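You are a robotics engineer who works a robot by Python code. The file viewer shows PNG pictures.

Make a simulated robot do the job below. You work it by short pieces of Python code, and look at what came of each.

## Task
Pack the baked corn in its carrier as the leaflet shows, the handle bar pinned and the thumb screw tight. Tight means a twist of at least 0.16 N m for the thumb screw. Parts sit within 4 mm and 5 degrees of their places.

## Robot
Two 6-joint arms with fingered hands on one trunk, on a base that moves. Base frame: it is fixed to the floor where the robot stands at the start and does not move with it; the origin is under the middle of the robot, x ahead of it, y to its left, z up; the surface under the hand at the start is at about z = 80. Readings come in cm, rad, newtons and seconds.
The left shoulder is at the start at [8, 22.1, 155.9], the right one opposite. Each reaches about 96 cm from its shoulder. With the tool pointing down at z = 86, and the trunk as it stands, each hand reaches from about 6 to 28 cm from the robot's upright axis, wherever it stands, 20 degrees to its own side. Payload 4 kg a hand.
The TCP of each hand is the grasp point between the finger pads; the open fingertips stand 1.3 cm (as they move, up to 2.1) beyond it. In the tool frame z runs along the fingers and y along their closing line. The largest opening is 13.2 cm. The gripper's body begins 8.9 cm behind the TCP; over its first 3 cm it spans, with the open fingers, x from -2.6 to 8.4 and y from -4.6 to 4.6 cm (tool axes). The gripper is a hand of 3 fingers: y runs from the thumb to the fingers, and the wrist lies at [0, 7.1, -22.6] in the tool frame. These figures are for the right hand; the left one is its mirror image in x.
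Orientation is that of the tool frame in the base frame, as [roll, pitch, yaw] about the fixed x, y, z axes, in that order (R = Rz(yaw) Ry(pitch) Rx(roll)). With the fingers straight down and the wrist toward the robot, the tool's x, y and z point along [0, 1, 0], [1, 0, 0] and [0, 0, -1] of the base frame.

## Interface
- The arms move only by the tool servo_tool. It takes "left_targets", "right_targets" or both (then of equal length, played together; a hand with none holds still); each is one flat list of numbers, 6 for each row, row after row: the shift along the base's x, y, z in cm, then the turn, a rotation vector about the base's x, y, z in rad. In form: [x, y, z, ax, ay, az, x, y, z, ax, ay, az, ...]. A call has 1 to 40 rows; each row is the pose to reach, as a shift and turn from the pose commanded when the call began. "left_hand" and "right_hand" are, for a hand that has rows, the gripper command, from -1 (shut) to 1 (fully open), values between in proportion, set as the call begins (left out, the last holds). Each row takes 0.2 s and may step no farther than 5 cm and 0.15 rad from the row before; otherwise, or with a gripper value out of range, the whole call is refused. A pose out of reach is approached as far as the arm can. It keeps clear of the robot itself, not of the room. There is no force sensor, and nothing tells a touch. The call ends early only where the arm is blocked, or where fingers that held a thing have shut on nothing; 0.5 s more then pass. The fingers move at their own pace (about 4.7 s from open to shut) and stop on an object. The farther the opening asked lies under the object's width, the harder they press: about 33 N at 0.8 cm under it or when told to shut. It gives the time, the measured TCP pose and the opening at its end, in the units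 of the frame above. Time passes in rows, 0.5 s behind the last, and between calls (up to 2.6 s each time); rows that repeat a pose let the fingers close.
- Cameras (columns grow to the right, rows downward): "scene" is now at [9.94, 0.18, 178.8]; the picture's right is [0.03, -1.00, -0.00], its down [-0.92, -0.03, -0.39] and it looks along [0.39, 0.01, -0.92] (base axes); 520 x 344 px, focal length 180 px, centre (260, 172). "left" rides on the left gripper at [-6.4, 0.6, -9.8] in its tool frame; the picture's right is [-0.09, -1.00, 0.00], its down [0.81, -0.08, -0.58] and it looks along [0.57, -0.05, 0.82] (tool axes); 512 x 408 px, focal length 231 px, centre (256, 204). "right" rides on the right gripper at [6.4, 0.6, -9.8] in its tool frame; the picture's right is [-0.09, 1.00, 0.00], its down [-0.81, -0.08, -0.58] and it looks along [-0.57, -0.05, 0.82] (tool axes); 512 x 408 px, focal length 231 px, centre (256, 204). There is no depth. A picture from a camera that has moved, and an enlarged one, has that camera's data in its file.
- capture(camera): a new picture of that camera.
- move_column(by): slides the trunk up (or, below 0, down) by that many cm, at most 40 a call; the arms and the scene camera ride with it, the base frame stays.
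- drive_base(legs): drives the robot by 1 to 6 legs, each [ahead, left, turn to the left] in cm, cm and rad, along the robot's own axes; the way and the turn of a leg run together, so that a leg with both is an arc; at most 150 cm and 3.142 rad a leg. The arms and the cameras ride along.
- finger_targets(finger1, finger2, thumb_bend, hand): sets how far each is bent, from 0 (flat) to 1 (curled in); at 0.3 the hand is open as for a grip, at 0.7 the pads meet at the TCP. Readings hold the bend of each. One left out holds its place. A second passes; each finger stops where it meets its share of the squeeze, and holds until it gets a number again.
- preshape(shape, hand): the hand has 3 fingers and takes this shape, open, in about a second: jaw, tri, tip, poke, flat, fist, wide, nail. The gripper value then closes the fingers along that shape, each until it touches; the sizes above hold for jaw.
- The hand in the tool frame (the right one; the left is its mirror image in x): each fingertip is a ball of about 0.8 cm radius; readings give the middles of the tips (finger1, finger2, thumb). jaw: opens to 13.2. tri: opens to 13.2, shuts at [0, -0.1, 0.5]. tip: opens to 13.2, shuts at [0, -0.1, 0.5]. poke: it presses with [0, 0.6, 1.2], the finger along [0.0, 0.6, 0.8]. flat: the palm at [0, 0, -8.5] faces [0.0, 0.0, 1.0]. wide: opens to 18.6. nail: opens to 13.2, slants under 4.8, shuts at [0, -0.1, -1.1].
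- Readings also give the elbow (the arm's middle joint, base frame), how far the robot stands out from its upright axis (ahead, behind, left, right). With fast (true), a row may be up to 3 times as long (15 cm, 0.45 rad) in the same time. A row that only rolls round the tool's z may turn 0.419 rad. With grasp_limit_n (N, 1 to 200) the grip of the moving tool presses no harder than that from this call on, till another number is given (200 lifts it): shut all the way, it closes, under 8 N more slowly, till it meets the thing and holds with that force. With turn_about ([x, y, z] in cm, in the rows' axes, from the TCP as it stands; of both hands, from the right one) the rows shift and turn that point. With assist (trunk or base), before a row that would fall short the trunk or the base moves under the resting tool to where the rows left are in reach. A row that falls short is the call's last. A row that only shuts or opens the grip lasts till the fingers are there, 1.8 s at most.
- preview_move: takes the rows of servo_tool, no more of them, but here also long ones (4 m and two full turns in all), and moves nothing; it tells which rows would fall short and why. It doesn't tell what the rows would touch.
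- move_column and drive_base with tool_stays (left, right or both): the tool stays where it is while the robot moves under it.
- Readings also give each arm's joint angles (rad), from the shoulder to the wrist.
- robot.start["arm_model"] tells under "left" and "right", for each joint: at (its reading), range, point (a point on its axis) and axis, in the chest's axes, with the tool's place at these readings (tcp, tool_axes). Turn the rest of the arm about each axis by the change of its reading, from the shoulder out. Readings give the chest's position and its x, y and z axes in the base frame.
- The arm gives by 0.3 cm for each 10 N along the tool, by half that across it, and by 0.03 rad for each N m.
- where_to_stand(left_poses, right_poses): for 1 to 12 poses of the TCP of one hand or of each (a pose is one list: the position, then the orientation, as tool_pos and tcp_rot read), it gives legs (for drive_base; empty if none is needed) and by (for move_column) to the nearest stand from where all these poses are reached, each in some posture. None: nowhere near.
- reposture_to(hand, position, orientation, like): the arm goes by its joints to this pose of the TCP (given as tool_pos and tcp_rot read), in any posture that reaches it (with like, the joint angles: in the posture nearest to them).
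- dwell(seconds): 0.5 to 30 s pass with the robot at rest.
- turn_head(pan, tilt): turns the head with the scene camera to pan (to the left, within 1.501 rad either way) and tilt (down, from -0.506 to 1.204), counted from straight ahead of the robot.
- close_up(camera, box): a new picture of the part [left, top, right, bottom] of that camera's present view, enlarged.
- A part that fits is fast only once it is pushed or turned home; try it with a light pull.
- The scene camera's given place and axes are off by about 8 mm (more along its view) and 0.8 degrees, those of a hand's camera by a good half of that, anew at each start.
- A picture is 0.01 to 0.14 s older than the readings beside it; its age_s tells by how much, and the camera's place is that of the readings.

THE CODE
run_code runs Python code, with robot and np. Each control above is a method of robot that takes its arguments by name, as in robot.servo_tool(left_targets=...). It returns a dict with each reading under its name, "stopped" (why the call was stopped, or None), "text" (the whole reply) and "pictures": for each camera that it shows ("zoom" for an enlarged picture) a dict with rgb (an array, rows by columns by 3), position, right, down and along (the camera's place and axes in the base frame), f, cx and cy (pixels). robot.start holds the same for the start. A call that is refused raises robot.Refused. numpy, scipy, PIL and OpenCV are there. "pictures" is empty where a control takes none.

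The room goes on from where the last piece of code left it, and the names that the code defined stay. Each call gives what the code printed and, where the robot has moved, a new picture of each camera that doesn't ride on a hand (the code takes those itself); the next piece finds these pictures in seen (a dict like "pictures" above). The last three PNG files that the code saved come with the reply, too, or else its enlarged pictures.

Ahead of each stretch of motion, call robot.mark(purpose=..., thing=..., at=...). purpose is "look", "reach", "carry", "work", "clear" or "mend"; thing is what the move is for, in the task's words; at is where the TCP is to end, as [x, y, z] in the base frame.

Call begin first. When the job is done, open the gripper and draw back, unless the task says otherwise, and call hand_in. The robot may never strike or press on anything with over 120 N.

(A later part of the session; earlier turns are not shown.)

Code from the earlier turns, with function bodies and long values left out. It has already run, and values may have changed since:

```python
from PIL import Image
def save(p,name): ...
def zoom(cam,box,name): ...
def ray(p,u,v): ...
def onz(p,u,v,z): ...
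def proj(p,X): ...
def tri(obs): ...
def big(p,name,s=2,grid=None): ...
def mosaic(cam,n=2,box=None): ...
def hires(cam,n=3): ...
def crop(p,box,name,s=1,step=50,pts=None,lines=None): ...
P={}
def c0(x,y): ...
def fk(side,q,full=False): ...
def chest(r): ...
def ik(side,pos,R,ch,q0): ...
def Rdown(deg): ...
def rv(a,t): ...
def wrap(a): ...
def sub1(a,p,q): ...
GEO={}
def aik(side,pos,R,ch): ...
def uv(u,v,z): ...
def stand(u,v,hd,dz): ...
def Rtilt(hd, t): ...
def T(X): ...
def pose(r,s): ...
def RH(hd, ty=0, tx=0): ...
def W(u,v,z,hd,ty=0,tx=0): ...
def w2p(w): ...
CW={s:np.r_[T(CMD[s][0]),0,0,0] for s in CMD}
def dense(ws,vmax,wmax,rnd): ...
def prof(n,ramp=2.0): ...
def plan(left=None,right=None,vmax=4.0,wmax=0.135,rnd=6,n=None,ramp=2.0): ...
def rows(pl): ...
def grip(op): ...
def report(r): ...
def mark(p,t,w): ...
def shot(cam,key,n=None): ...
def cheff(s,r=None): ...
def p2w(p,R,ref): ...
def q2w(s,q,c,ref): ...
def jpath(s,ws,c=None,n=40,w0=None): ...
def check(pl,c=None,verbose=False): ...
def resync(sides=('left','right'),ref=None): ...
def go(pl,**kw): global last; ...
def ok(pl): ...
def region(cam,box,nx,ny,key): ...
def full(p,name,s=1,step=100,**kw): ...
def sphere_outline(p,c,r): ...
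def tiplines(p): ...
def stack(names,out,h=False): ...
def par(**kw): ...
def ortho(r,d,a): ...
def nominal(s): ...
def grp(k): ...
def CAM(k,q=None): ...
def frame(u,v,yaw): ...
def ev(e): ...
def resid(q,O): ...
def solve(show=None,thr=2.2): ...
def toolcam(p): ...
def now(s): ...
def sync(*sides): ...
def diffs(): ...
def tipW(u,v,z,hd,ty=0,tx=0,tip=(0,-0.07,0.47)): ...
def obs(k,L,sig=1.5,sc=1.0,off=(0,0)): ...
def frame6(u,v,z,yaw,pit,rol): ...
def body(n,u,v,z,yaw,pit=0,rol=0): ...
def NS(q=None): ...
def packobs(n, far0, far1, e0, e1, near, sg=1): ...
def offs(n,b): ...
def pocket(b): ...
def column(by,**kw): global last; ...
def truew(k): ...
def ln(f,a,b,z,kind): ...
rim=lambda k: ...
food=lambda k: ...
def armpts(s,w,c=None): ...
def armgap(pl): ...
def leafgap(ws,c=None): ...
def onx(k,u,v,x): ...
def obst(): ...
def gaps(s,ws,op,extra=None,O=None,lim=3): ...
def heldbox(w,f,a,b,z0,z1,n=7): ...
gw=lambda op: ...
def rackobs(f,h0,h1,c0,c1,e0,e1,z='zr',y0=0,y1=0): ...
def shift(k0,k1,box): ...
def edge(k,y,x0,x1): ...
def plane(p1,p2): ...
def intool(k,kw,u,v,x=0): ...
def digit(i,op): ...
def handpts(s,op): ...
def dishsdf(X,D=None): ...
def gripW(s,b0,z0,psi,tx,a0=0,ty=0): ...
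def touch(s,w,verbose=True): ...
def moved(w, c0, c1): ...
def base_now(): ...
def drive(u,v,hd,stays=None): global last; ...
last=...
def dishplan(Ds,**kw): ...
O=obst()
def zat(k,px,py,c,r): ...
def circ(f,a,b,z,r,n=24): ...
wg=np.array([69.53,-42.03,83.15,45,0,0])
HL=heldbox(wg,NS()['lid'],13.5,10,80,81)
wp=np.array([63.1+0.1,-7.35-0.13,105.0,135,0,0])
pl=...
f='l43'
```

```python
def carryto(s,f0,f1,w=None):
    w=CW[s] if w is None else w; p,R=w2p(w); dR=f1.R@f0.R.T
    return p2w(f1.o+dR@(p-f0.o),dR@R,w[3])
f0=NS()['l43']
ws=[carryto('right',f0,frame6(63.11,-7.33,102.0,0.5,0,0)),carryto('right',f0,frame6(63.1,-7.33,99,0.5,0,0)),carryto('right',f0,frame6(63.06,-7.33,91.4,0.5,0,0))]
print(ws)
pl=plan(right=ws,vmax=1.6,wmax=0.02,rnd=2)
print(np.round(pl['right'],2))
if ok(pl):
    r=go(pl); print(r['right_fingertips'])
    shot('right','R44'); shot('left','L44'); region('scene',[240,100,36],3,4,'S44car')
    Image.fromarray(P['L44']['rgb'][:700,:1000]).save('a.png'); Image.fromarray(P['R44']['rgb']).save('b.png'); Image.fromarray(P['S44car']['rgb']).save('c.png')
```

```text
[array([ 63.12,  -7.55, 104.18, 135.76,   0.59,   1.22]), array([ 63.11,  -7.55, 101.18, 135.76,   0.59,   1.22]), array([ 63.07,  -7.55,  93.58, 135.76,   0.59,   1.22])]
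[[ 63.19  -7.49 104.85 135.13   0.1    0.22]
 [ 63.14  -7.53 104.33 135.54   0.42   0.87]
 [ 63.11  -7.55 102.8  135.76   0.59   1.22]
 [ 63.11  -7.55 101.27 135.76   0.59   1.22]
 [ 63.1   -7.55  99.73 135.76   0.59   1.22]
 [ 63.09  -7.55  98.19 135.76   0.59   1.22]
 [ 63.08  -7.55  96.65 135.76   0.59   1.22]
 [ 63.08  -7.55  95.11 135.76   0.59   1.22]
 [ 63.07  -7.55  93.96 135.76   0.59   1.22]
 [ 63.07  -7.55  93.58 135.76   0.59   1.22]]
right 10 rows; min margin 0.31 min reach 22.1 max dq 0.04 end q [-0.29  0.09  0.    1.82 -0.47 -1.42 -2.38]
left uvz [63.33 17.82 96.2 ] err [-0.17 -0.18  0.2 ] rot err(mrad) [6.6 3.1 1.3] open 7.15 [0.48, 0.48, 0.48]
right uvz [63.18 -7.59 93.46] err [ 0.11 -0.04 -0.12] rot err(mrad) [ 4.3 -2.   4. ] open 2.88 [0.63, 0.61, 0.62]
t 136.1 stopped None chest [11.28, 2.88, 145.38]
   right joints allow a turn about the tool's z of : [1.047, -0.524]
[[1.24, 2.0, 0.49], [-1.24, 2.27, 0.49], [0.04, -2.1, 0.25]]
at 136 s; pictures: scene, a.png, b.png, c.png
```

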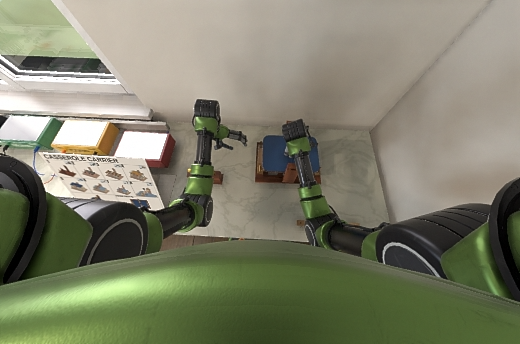

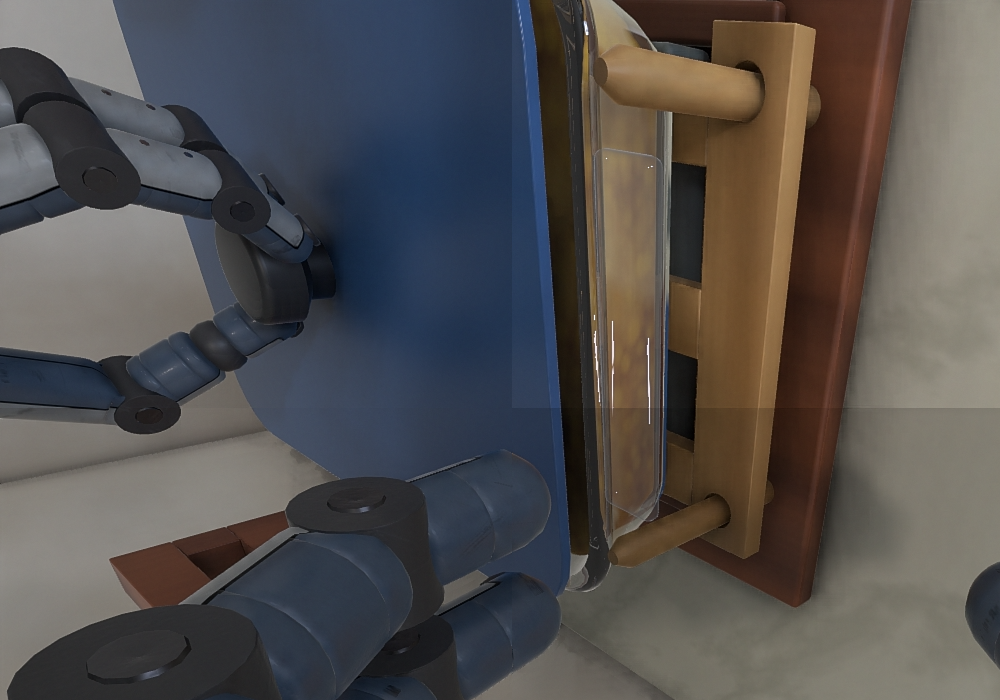

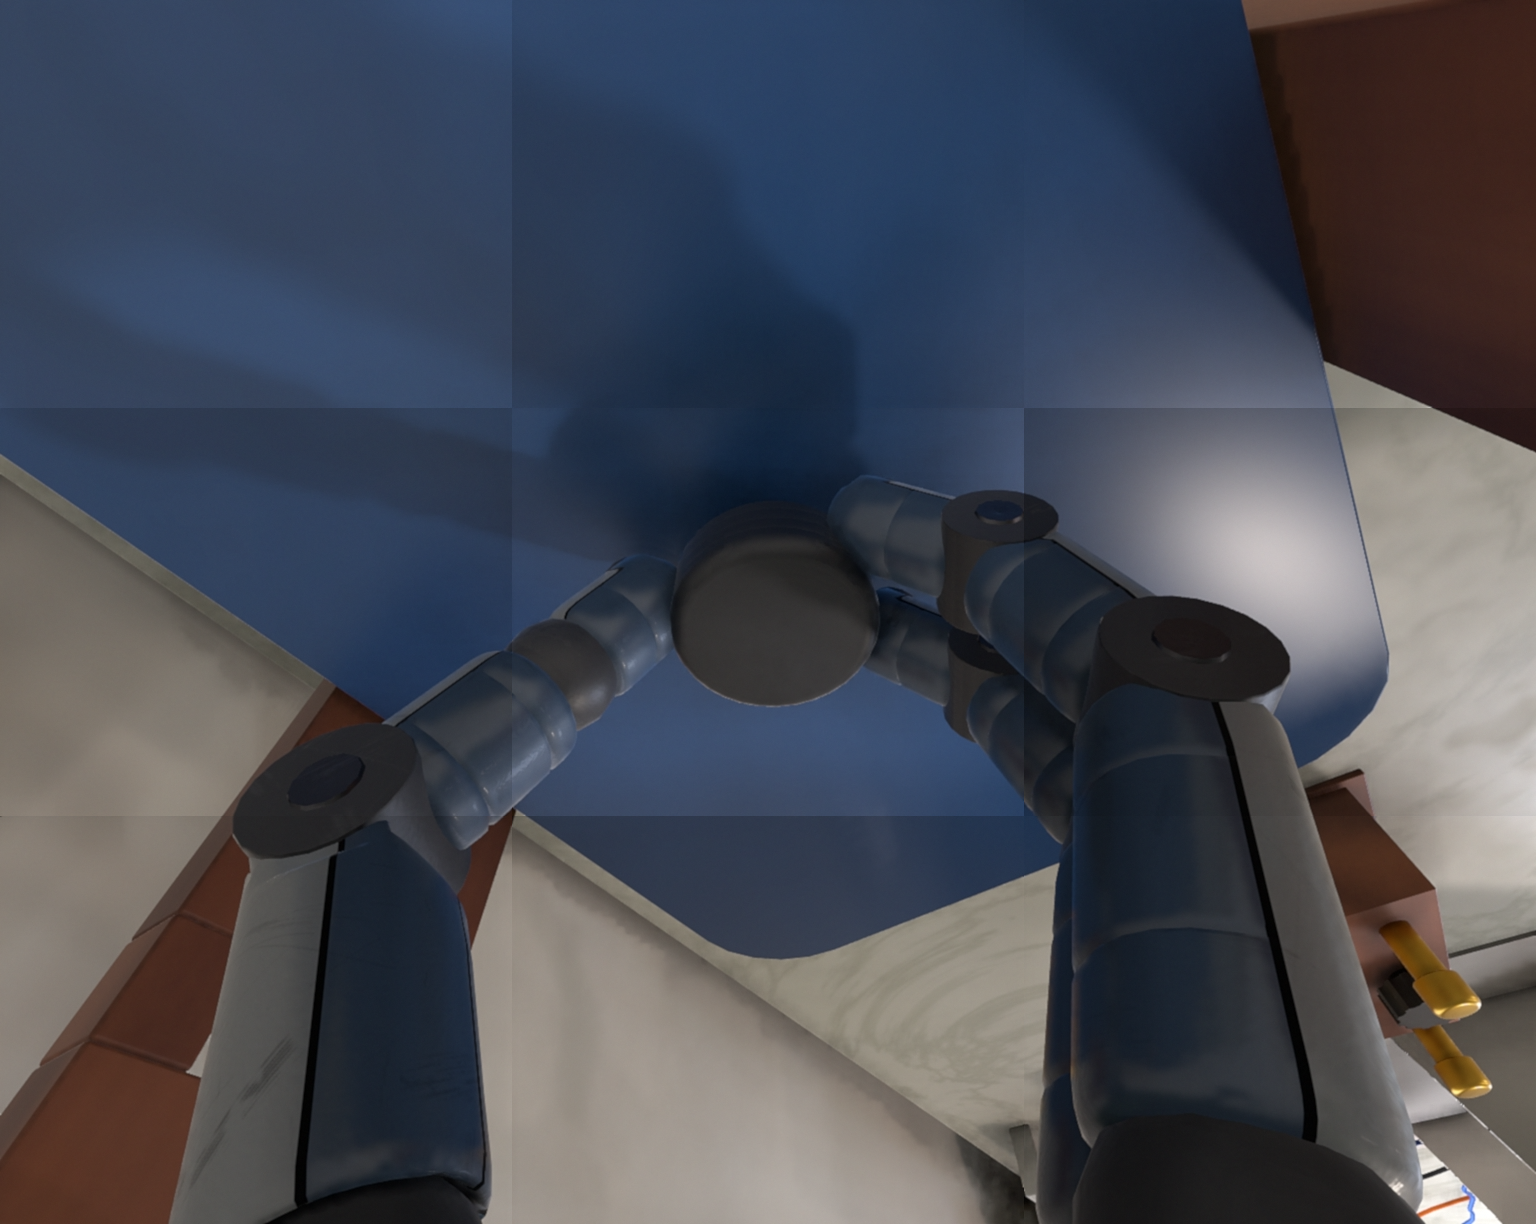

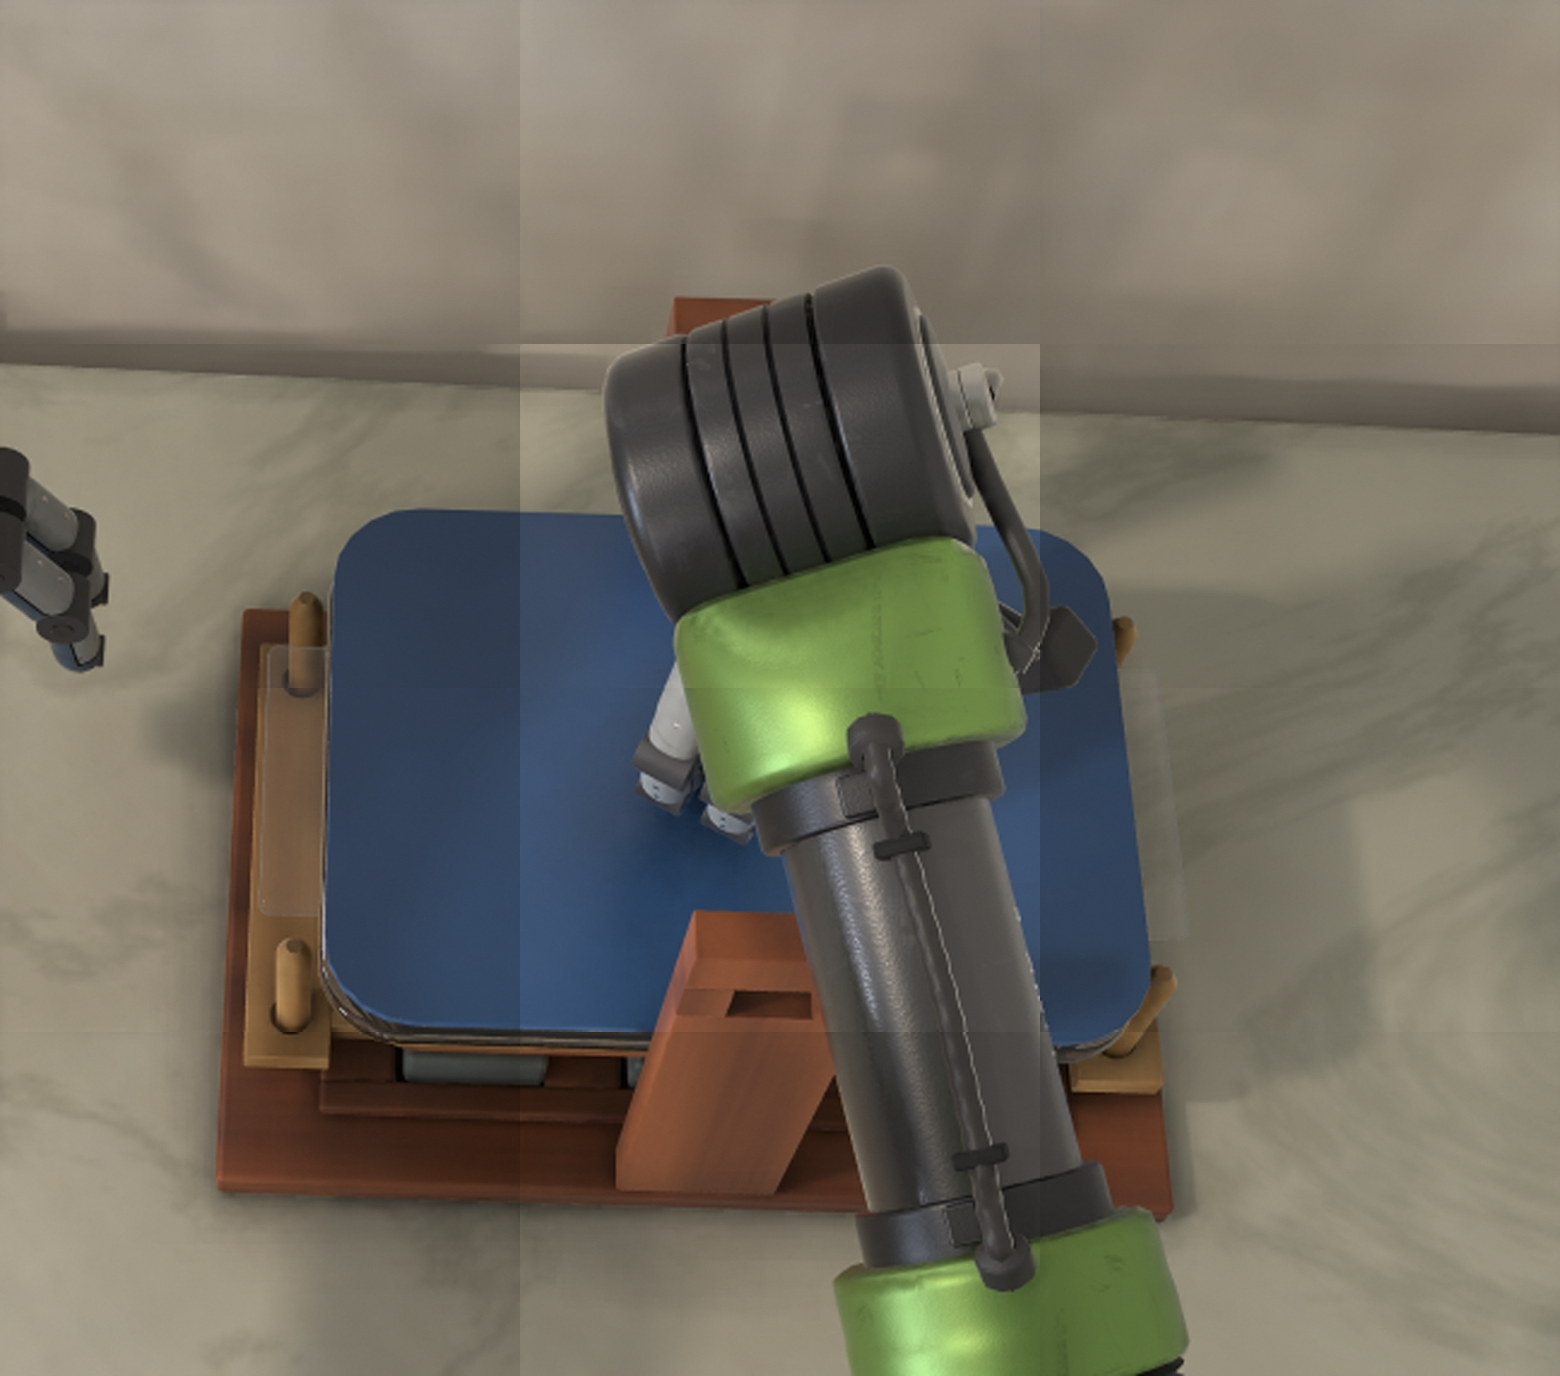

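```python
body('l44',63.1,-7.35,91.4,0.5); f='l44'
obs('R44',[(ln(f,'La','Lb',0,'F'),0,455),(ln(f,'La','Lb',0,'F'),380,717),(ln(f,'La','Lb',0,'F'),695,932),(ln(f,'La','Lb',0,'L'),862,939),(ln(f,'La','Lb',0,'L'),1030,874),(ln(f,'La','Lb',0,'N'),1241,0),(ln(f,'La','Lb',0,'N'),1386,635),('l44(0,0,zknob-zlid)',775,624,4),
 ('car(A,-wb,s0)',133,939),('car(A,-wb,s1)',40,1066),('car(Ai,-wb,s0)',180,912),('car(Ai,-wb,s1)',90,1041),('car(Ai,-sw,s1)',187,1071),('(car(-Ai,wb,zb),car(-Ai,wb,93))',1325,361),('(car(-Ai,wb,zb),car(-Ai,wb,93))',1535,451),('blk(-ka,-kb,zk)',1435,888),('blk(-kpa,-kpb,zt)',1363,769),('blk(0,-pb,zpin)',1461,1007,3),('blk(0,pb,zpin)',1475,1089,3)],2)
obs('S44car',[(ln(f,'La','Lb',0,'F'),430,509),(ln(f,'La','Lb',0,'F'),620,515),(ln(f,'La','Lb',0,'F'),1000,526),(ln(f,'La','Lb',0,'L'),334,590),(ln(f,'La','Lb',0,'L'),324,930),(ln(f,'La','Lb',0,'R'),1108,600),(ln(f,'La','Lb',0,'R'),1150,960),(ln(f,'La','Lb',-0.4,'N'),430,1029),(ln(f,'La','Lb',-0.4,'N'),640,1034),
 ('car(-da,db,zd)',292,945),('car(da,db,zd)',306,597.5),('car(-Ai,wb,zu)',693,910),('car(A,B,zb)',243,608),('car(A,wb,zu)',674,296),('car(-da,-db,zd)',1162,972)],1.5)
obs('L44',[('car(-da,db,zd)',600,73),('car(da,db,zd)',612,557),('car(A,B,zb)',795,607),('k28(-ra,rb,0)',794,23),('k28(ra,rb,0)',743,558),('car(Ai,-wb,zu)',109,559),('car(Ai,-wb,s1)',174,542),(ln(f,'La','Lb',0,'L'),525,60),(ln(f,'La','Lb',0,'L'),551,400),(ln(f,'La','Lb',0,'F'),280,438),(ln(f,'La','Lb',0,'F'),335,476),(ln(f,'La','Lb',0,'R'),112,0),(ln(f,'La','Lb',0,'R'),240,385)],2)
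solve('^(l44|La|Lb|zlid|zknob|car|d39|blk|zpin|pb)',3); print(truew('R44'))
```

```text
rms 0.5431704737442542
  big L34 (d34(Fa,Fb,zfood-80),d34(Fa,-Fb,zfood-80)) [-9.16  0.  ]
  big L35 (d35(Fa,Fb,zfood-80),d35(Fa,-Fb,zfood-80)) [-9.14  0.  ]
car_u=63.12(0.02); car_v=-7.34(0.02); car_y=0.44(0.04); blk_u=52.28(0.03); blk_v=34.93(0.03); blk_y=-0.35(0.10); zpin=89.93(0.07); pb=5.51(0.03); zknob=83.43(0.08); d39_u=63.05(0.06); d39_v=-7.31(0.05); d39_z=84.62(0.09); d39_y=0.51(0.18); d39_p=-0.24(0.26); d39_r=-0.35(0.23); La=9.86(0.02); Lb=13.47(0.02); zlid=80.98(0.07); l44_u=62.98(0.04); l44_v=-7.40(0.04); l44_z=91.34(0.06); l44_y=0.79(0.12); l44_p=-0.36(0.20); l44_r=0.35(0.12)
[ 63.13  -7.66  93.41 135.86   0.77   1.21]
at 136 s; pictures: none, as the robot has not moved
```

```python
f0=NS()['l44']
w=carryto('right',f0,frame6(63.04,-7.33,90.08,0.6,-0.2,0.1)); print(w)
pl=plan(right=[w],vmax=0.6,wmax=0.02)
if ok(pl):
    r=go(pl); print(r['right_fingertips'])
    shot('right','R45'); shot('left','L45'); region('scene',[240,100,36],3,4,'S45car')
    Image.fromarray(P['L45']['rgb'][:700,:1000]).save('a.png'); Image.fromarray(P['R45']['rgb']).resize((768,612)).save('b.png'); Image.fromarray(P['S45car']['rgb']).save('c.png')
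```

```text
[ 63.14  -7.47  92.31 135.57   0.3    1.24]
right 5 rows; min margin 0.59 min reach 21.1 max dq 0.01 end q [-0.29  0.09  0.    1.78 -0.48 -1.39 -2.36]
left uvz [63.33 17.82 96.21] err [-0.17 -0.18  0.21] rot err(mrad) [6.6 3.1 1.3] open 7.15 [0.48, 0.48, 0.48]
right uvz [63.31 -7.5  92.27] err [ 0.17 -0.03 -0.04] rot err(mrad) [-1.2 -3.9  5.3] open 2.89 [0.63, 0.61, 0.61]
t 137.5 stopped None chest [11.28, 2.89, 145.38]
   right joints allow a turn about the tool's z of : [1.047, -0.524]
[[1.24, 2.0, 0.49], [-1.24, 2.27, 0.49], [0.04, -2.1, 0.25]]
at 137 s; pictures: scene, a.png, b.png, c.png
```

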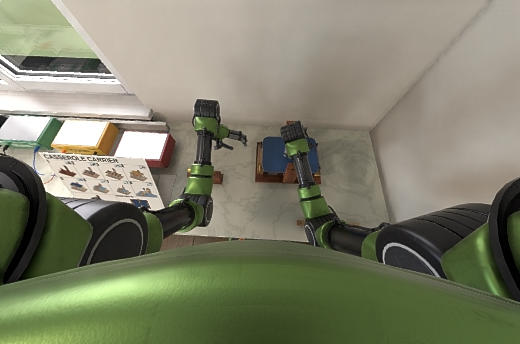

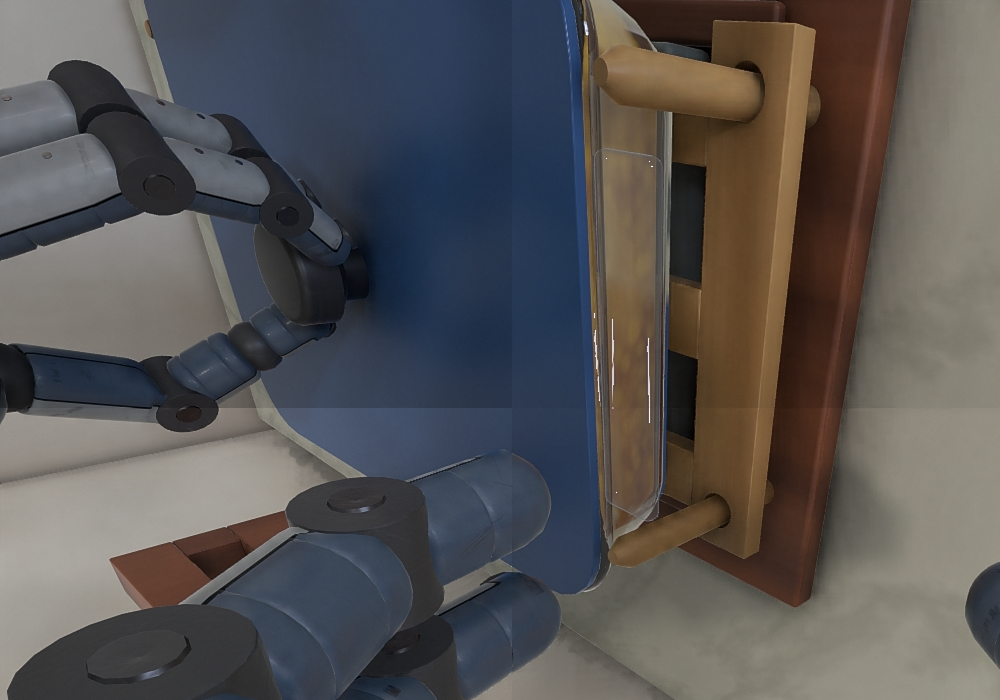

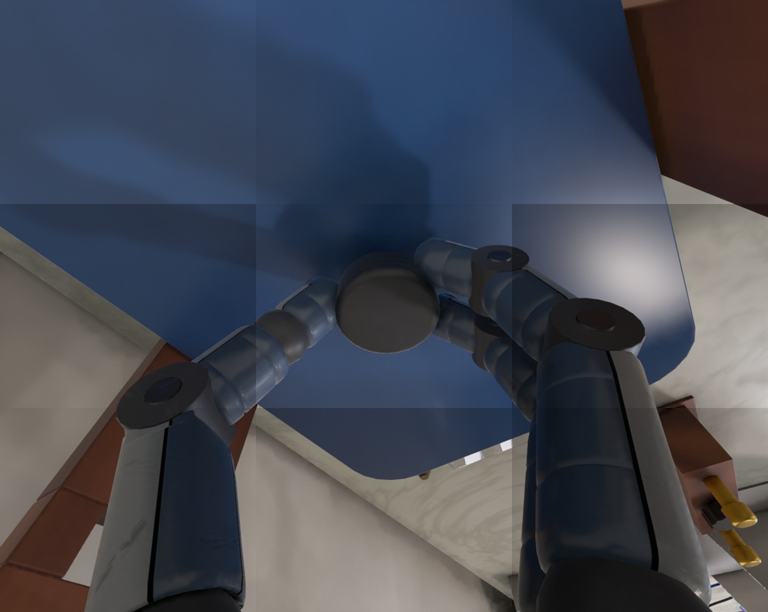

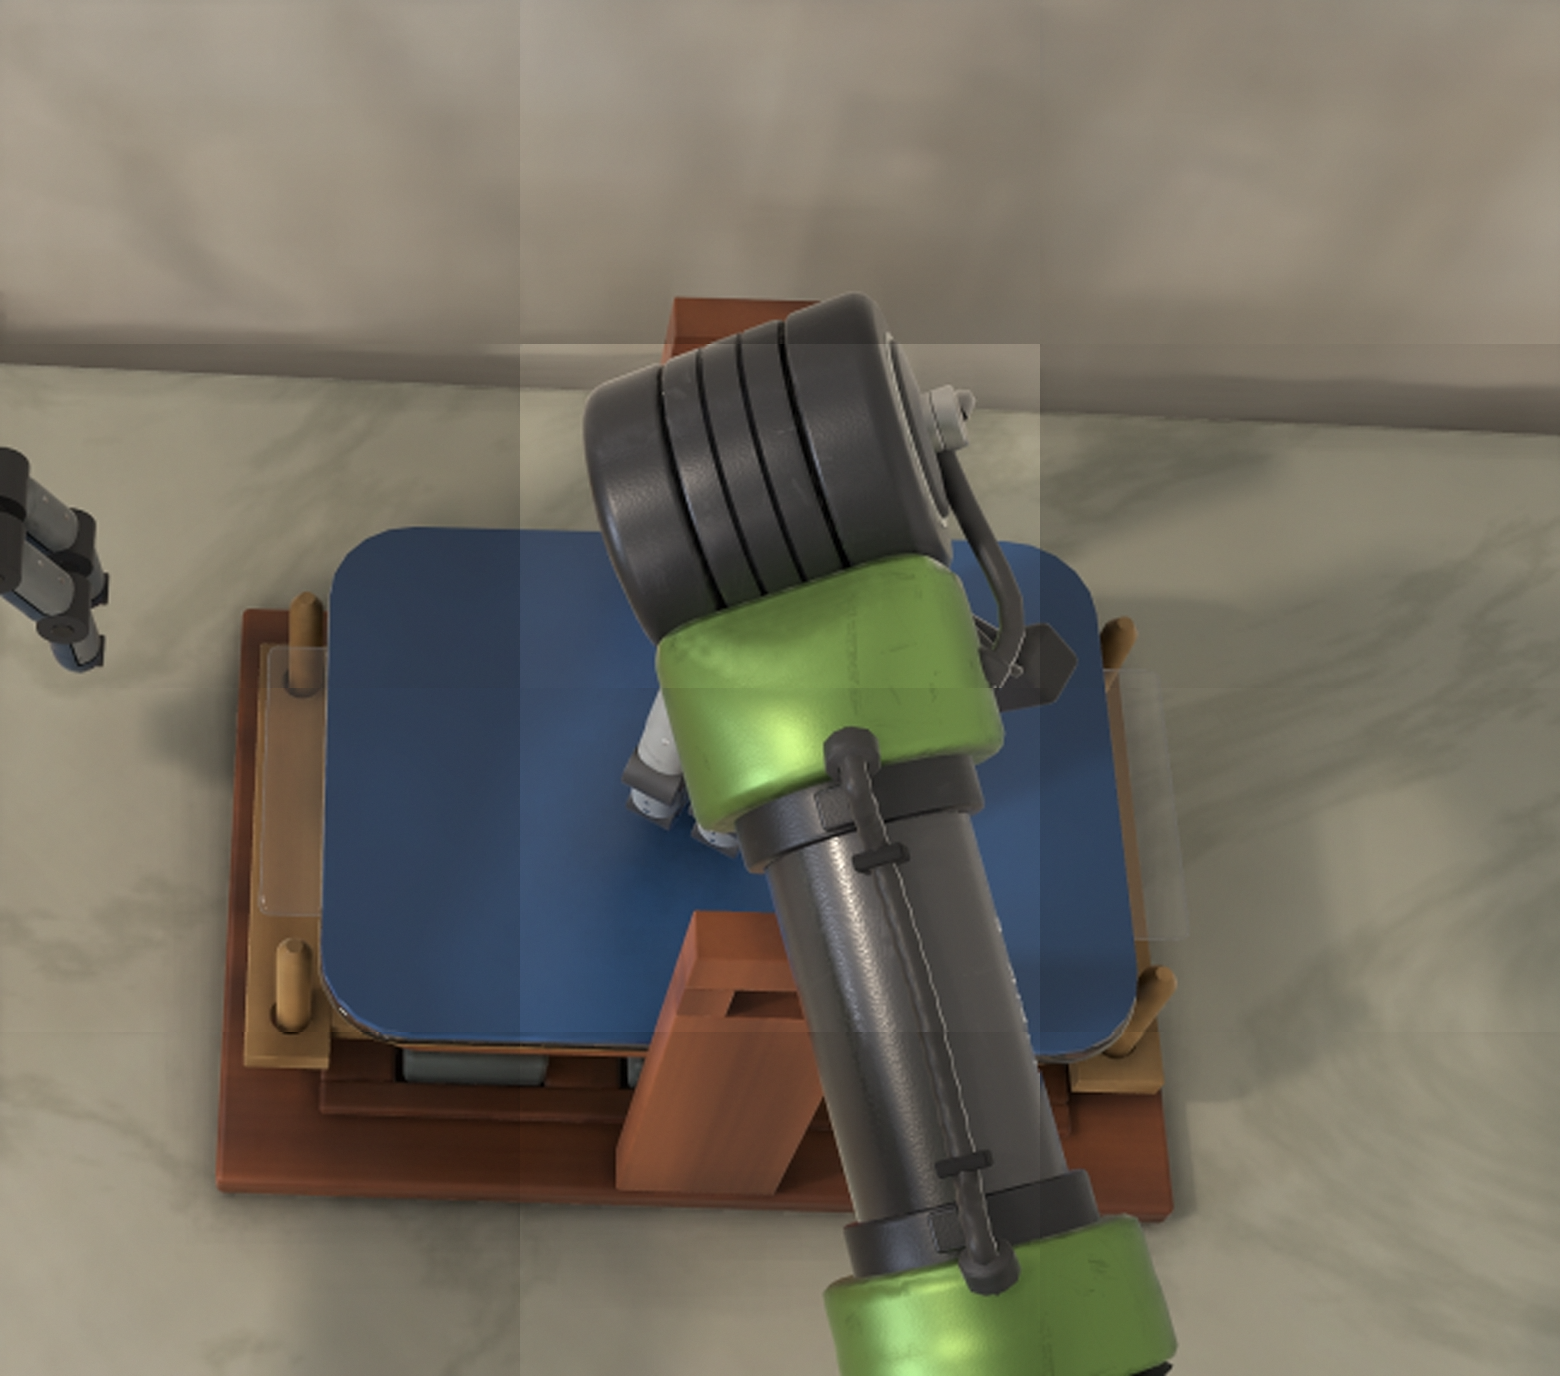

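```python
body('l45',63.1,-7.35,90.2,0.5); f='l45'
obs('S45car',[(ln(f,'La','Lb',0,'F'),420,526),(ln(f,'La','Lb',0,'F'),590,531),(ln(f,'La','Lb',0,'F'),990,541),(ln(f,'La','Lb',0,'L'),329,610),(ln(f,'La','Lb',0,'L'),321,950),(ln(f,'La','Lb',0,'R'),1098,620),(ln(f,'La','Lb',0,'R'),1136,970),(ln(f,'La','Lb',-0.4,'N'),430,1041),(ln(f,'La','Lb',-0.4,'N'),640,1046),
 ('car(-da,db,zd)',292,945),('car(da,db,zd)',306,597.5),('car(-Ai,wb,zu)',693,910),('car(A,B,zb)',243,608),('car(A,wb,zu)',674,296),('car(-da,-db,zd)',1162,972)],1.5)
obs('L45',[('car(-da,db,zd)',600,73),('car(da,db,zd)',612,557),('car(A,B,zb)',795,607),('k28(-ra,rb,0)',794,23),('k28(ra,rb,0)',743,558),('car(Ai,-wb,zu)',109,559),('car(Ai,-wb,s1)',174,542),(ln(f,'La','Lb',0,'L'),569,70),(ln(f,'La','Lb',0,'L'),587,400),(ln(f,'La','Lb',0,'F'),305,438),(ln(f,'La','Lb',0,'F'),365,475),(ln(f,'La','Lb',0,'R'),143,0),(ln(f,'La','Lb',0,'R'),264,385)],2)
solve('^(l45|d39|zrim)',3.2)
z=robot.close_up(camera='left',box=[160,0,245,68])['pictures']['zoom']; z2=robot.close_up(camera='left',box=[160,140,245,208])['pictures']['zoom']
Image.fromarray(np.hstack([z['rgb'],z2['rgb']])).resize((2048,816)).save('a.png')
Image.fromarray(P['S2leaf']['rgb']).save('b.png')
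```

```text
rms 0.5376974810435395
zrim=85.20(0.07); d39_u=63.05(0.06); d39_v=-7.31(0.05); d39_z=84.62(0.09); d39_y=0.50(0.18); d39_p=-0.23(0.26); d39_r=-0.35(0.23); l45_u=63.09(0.06); l45_v=-7.31(0.04); l45_z=90.16(0.08); l45_y=0.82(0.17); l45_p=-0.31(0.25); l45_r=-0.00(0.18)
at 137 s; pictures: b.png
```

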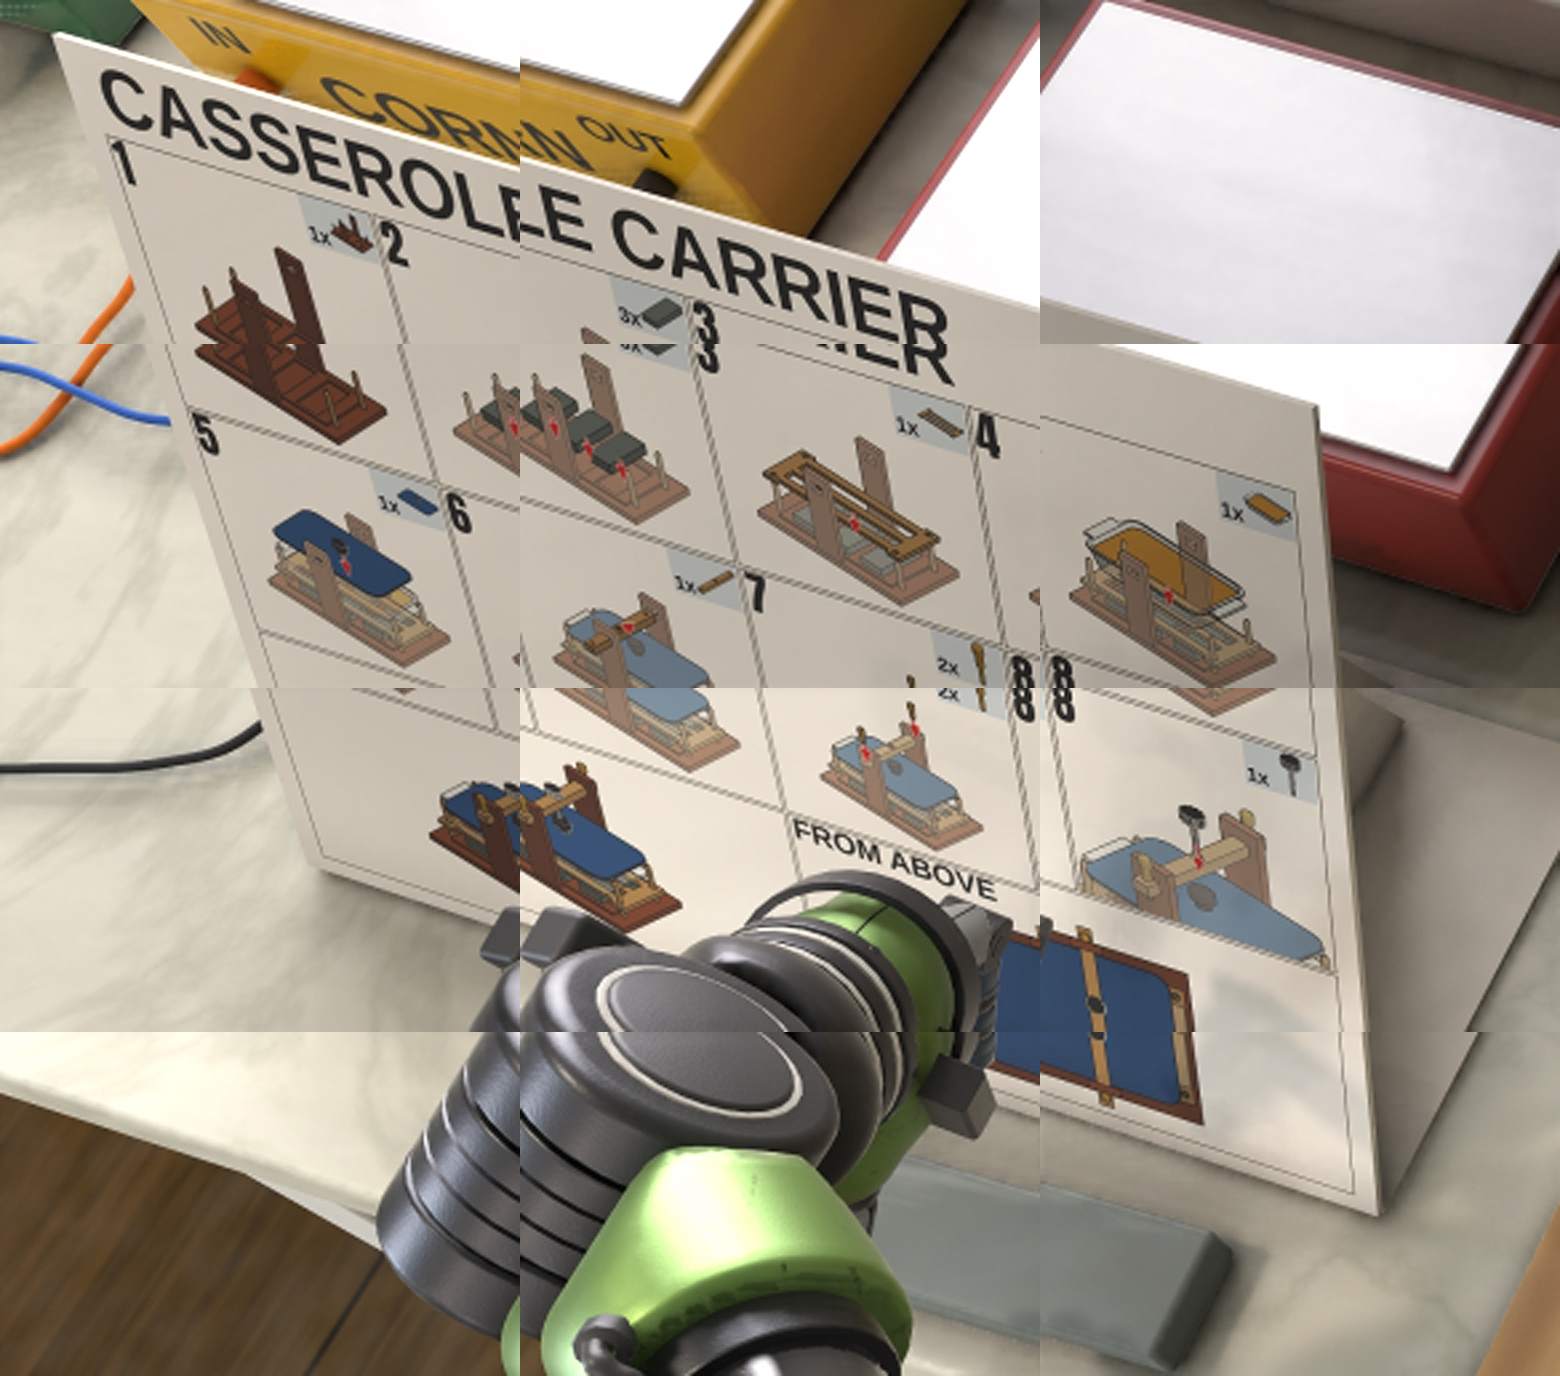

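```python
Image.fromarray(np.hstack([z['rgb'],z2['rgb']])).resize((1536,612)).save('a.png')
p=region('scene',[75,178,33],3,2,'tmp'); Image.fromarray(p['rgb']).save('b.png')
z=robot.close_up(camera='right',box=[427,285,512,385])['pictures']['zoom']; Image.fromarray(z['rgb']).resize((z['rgb'].shape[1]*2,z['rgb'].shape[0]*2),Image.BICUBIC).save('c.png'); z['cam']='right'; P['R45z']=z
```

```text
at 137 s; pictures: a.png, b.png, c.png
```

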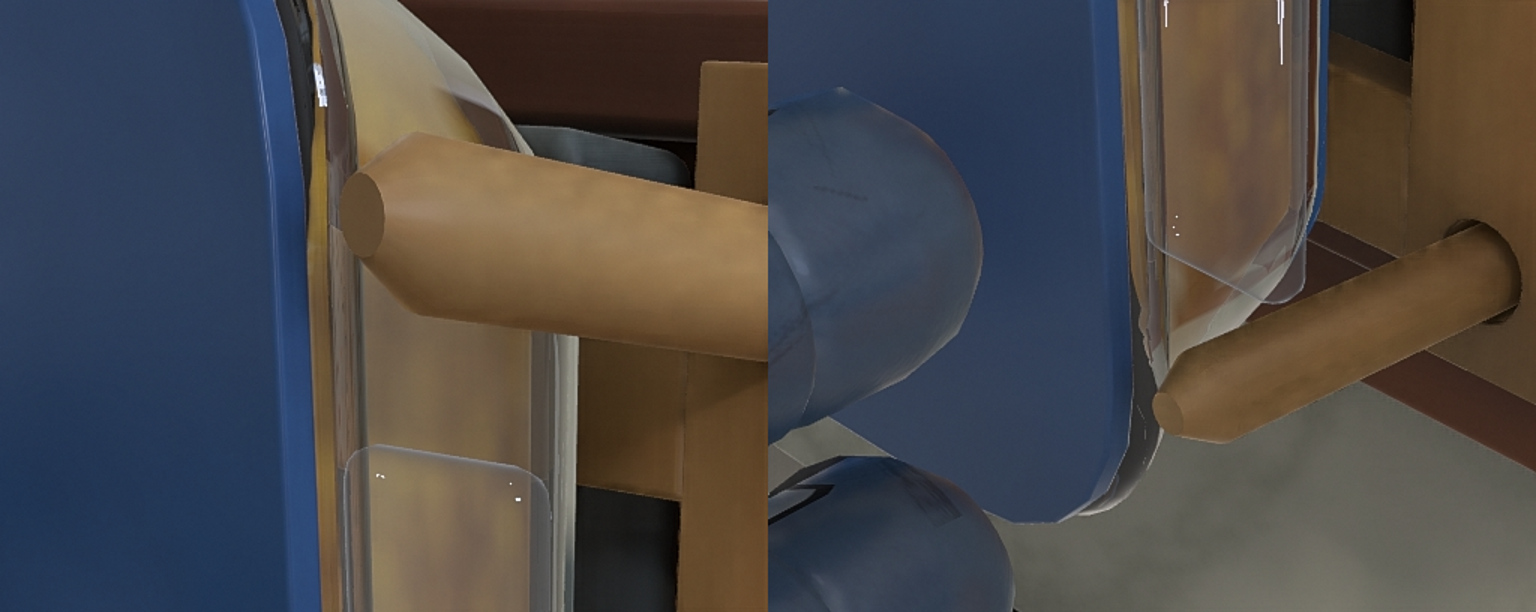

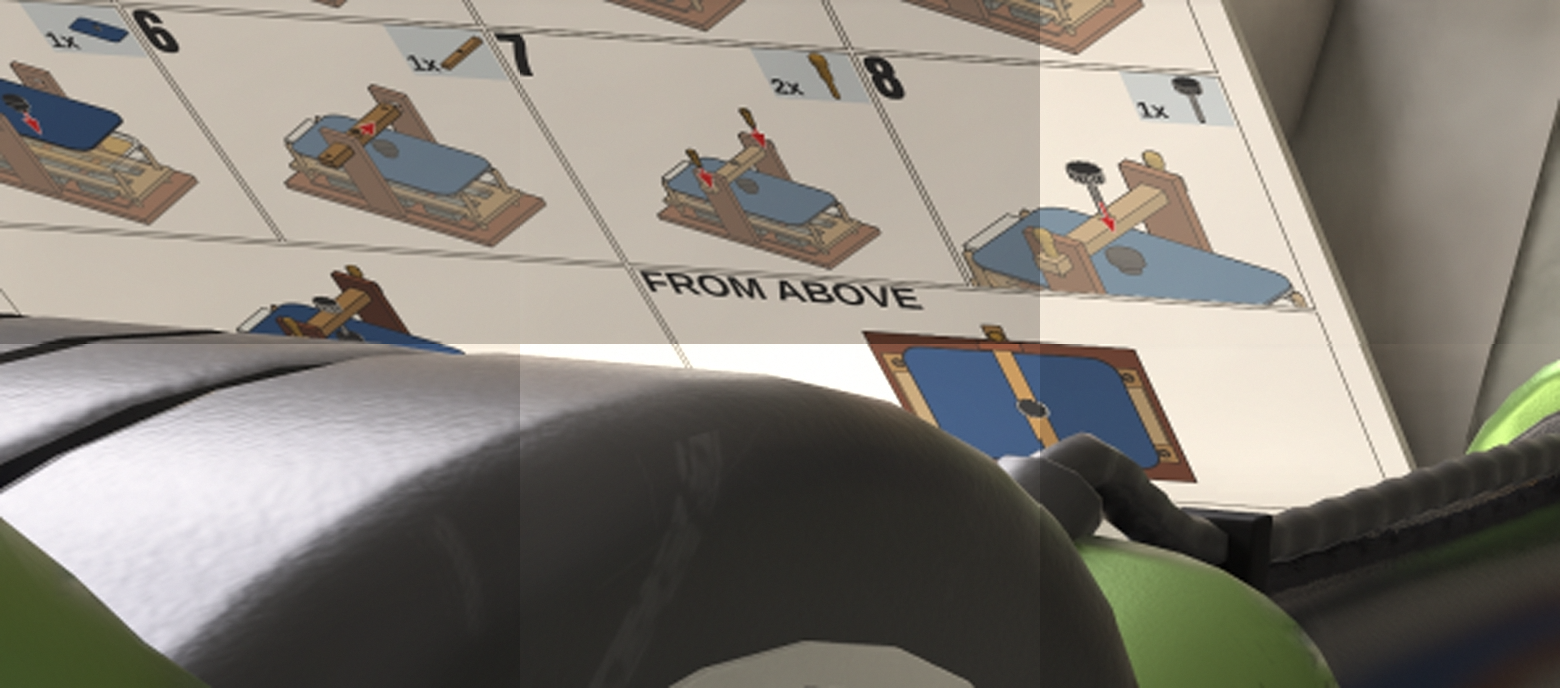

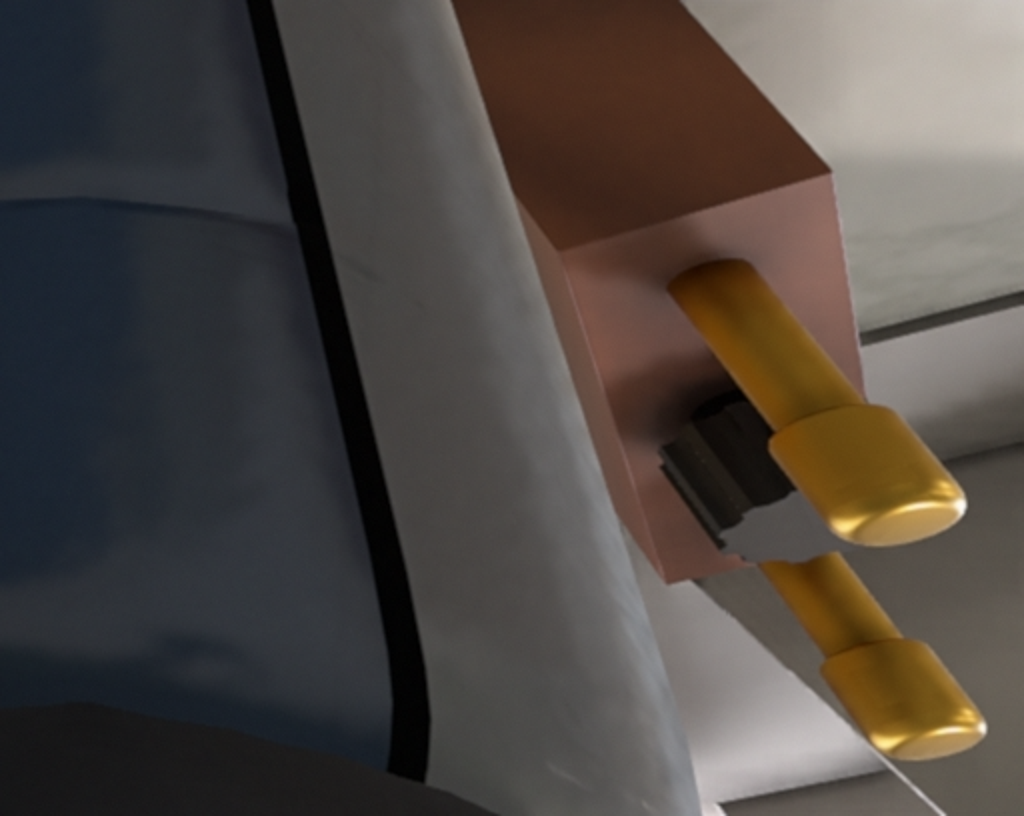

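```python
print(GEO['right']['rg'].tolist(), GEO['left']['rg'].tolist())
print({k:v for k,v in last.items() if k not in ('pictures','text')})
def mg(s,w,c):
    q,m,rch=aik(s,*w2p(np.array(w,float)),c)[0]; return (m if rch>0.7 else -1),q
poses={'pickB':('right',[31.45,-13.5,81.5,-15.7,0,0]),'liftB':('right',[31.45,-13.5,86,-15.7,0,0]),'pickA':('right',[31.2,-37.5,81.5,164.3,0,0]),'ins0':('right',[23.5,-7.7,98,75.5,0,0]),'ins1':('right',[35,-7.6,98,75.5,0,0]),'ins2':('right',[49,-7.5,98,75.5,0,0]),
 'pin1':('left',[52.3,29.4,89.7,-105,0,0]),'pin2':('left',[52.3,40.4,96,-105,0,0]),'near':('left',[50.4,-7.4,106,-105,0,0]),'far':('left',[75.8,-7.3,101.8,-105,0,0]),'scr':('left',[63.1,-7.3,107,-105,0,0])}
print(list(poses))
for cz in (158.5,152,146):
  for bu in (9.85,5,0,-5):
    for bv in (5.9,14):
        c=stand(bu,bv,-14.7,cz-156); print(cz,bu,bv,[round(float(mg(s,w,c)[0]),2) for s,w in poses.values()],mg(*poses['ins0'],c)[1])
```

```text
[[-1.8675, 1.8675], [-1.15192, 2.16421], [0.0, 0.0], [0.03491, 2.56563], [-2.86234, 2.86234], [-2.00713, 2.00713], [-3.00197, 3.00197]] [[-1.8675, 1.8675], [-1.15192, 2.16421], [0.0, 0.0], [0.03491, 2.56563], [-2.86234, 2.86234], [-2.00713, 2.00713], [-3.00197, 3.00197]]
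{'stopped': None, 'time_s': 137.5, 'left_tool_pos': [65.78, 0.82, 96.21], 'left_tcp_rot': [2.485, 0.003, -0.25], 'left_opening': 7.15, 'left_shape': 'jaw', 'left_bend': [0.48, 0.48, 0.48], 'left_fingertips': [[-1.18, 4.43, 0.41], [1.15, 4.36, 0.47], [-0.1, -4.53, 0.38]], 'left_joint angles': [-0.044, 0.227, 0.0, 1.716, -0.044, -1.944, -1.534], 'left_elbow': [35.93, 18.58, 109.92], 'right_tool_pos': [59.21, -23.63, 92.27], 'right_tcp_rot': [3.124, 0.006, -2.341], 'right_opening': 2.89, 'right_shape': 'jaw', 'right_bend': [0.63, 0.61, 0.61], 'right_fingertips': [[1.24, 2.0, 0.49], [-1.24, 2.27, 0.49], [0.04, -2.1, 0.25]], 'right_joint angles': [-0.291, 0.094, 0.0, 1.784, -0.476, -1.381, -2.367], 'right_elbow': [20.46, -20.26, 108.37], "right joints allow a turn about the tool's z of": [1.047, -0.524], 'trunk travel left (down, up)': [-70.6, 13.4], 'robot x, y, heading': [11.03, 3.16, -0.257], 'stands out': [59.7, 29.0, 29.6, 31.0], 'chest position': [11.28, 2.89, 145.38], 'chest axes': [[0.967, -0.2549, -0.0025], [0.2549, 0.967, -0.0001], [0.0025, -0.0005, 1.0]], 'head pan, tilt': [0.028, 1.164], 'bad': False}
['pickB', 'liftB', 'pickA', 'ins0', 'ins1', 'ins2', 'pin1', 'pin2', 'near', 'far', 'scr']
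158.5 9.85 5.9 [0.18, 0.05, 0.57, -0.19, -0.05, 0.06, 0.44, 0.5, -0.26, -1.0, -0.02] [-1.23 -0.59  0.    2.13 -0.27 -2.2  -0.43]
158.5 9.85 14 [0.19, 0.06, 0.5, 0.03, 0.17, 0.21, 0.31, 0.35, -0.17, -1.0, -1.0] [-0.93 -0.79  0.    2.21 -0.43 -1.98 -0.7 ]
158.5 5 5.9 [0.15, 0.01, 0.77, -0.13, -0.01, 0.11, 0.47, 0.5, -0.17, -1.0, -1.0] [-0.98 -0.53  0.    2.1  -0.44 -2.14 -0.73]
158.5 5 14 [0.16, 0.02, 0.65, 0.13, 0.19, 0.23, 0.36, 0.36, -0.05, -1.0, -1.0] [-0.62 -0.69  0.    2.18 -0.58 -1.88 -1.02]
158.5 0 5.9 [0.14, -0.0, 0.94, -0.07, 0.03, 0.15, 0.51, 0.51, -0.07, -1.0, -1.0] [-0.79 -0.44  0.    2.05 -0.55 -2.08 -0.94]
158.5 0 14 [0.14, 0.0, 0.79, 0.17, 0.2, 0.26, 0.42, 0.39, -1.0, -1.0, -1.0] [-0.45 -0.57  0.    2.13 -0.65 -1.84 -1.21]
158.5 -5 5.9 [0.15, -0.0, 1.05, -0.02, 0.07, 0.21, 0.58, 0.55, 0.08, -1.0, -1.0] [-0.65 -0.34  0.    1.98 -0.61 -2.03 -1.09]
158.5 -5 14 [0.16, 0.0, 0.91, 0.19, 0.21, 0.3, 0.51, 0.44, -1.0, -1.0, -1.0] [-0.35 -0.44  0.    2.05 -0.67 -1.82 -1.33]
152 9.85 5.9 [-0.01, -0.13, 0.57, -0.37, -0.21, -0.08, 0.29, 0.35, -0.4, -1.0, -0.18] [-1.23 -0.6   0.    2.33 -0.32 -2.37 -0.51]
152 9.85 14 [0.0, -0.12, 0.5, -0.12, 0.03, 0.07, 0.16, 0.21, -0.33, -1.0, -1.0] [-0.93 -0.83  0.    2.41 -0.47 -2.13 -0.78]
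152 5 5.9 [-0.05, -0.17, 0.77, -0.3, -0.16, -0.04, 0.31, 0.35, -0.32, -1.0, -0.05] [-0.98 -0.53  0.    2.29 -0.51 -2.3  -0.83]
152 5 14 [-0.04, -0.16, 0.65, -0.02, 0.04, 0.09, 0.2, 0.22, -0.23, -1.0, -1.0] [-0.62 -0.71  0.    2.38 -0.62 -2.03 -1.13]
152 0 5.9 [-0.06, -0.2, 0.89, -0.23, -0.12, 0.01, 0.35, 0.37, -0.22, -1.0, -1.0] [-0.79 -0.43  0.    2.24 -0.62 -2.24 -1.07]
152 0 14 [-0.06, -0.19, 0.79, 0.02, 0.05, 0.12, 0.25, 0.25, -0.09, -1.0, -1.0] [-0.45 -0.58  0.    2.32 -0.69 -1.98 -1.33]
152 -5 5.9 [-0.06, -0.2, 0.89, -0.17, -0.07, 0.07, 0.4, 0.4, -0.11, -1.0, -1.0] [-0.65 -0.33  0.    2.16 -0.68 -2.18 -1.23]
152 -5 14 [-0.06, -0.2, 0.91, 0.04, 0.07, 0.16, 0.32, 0.29, -1.0, -1.0, -1.0] [-0.35 -0.44  0.    2.24 -0.72 -1.97 -1.46]
146 9.85 5.9 [-0.17, -0.3, 0.57, -0.55, -0.36, -0.21, 0.16, 0.22, -0.52, -1.0, -0.3] [-1.23 -0.57  0.    2.49 -0.41 -2.55 -0.61]
146 9.85 14 [-0.16, -0.28, 0.5, -0.27, -0.12, -0.07, 0.02, 0.07, -0.46, -1.0, -0.18] [-0.93 -0.83  0.    2.59 -0.53 -2.28 -0.89]
146 5 5.9 [-0.22, -0.34, 0.68, -0.46, -0.3, -0.16, 0.18, 0.22, -0.44, -1.0, -0.18] [-0.98 -0.49  0.    2.45 -0.62 -2.47 -0.98]
146 5 14 [-0.21, -0.33, 0.65, -0.17, -0.1, -0.04, 0.07, 0.09, -0.37, -1.0, -1.0] [-0.62 -0.7   0.    2.55 -0.69 -2.17 -1.26]
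146 0 5.9 [-0.24, -0.37, 0.73, -0.38, -0.25, -0.11, 0.22, 0.24, -0.34, -1.0, -1.0] [-0.79 -0.39  0.    2.39 -0.73 -2.39 -1.23]
146 0 14 [-0.23, -0.36, 0.77, -0.12, -0.08, -0.01, 0.12, 0.12, -0.24, -1.0, -1.0] [-0.45 -0.55  0.    2.48 -0.75 -2.13 -1.48]
146 -5 5.9 [-0.25, -0.38, 0.78, -0.32, -0.2, -0.05, 0.26, 0.27, -0.23, -1.0, -1.0] [-0.65 -0.28  0.    2.31 -0.78 -2.32 -1.39]
146 -5 14 [-0.24, -0.37, 0.84, -0.1, -0.06, 0.04, 0.18, 0.17, -1.0, -1.0, -1.0] [-0.35 -0.4   0.    2.39 -0.78 -2.11 -1.61]
at 137 s; pictures: none, as the robot has not moved
```

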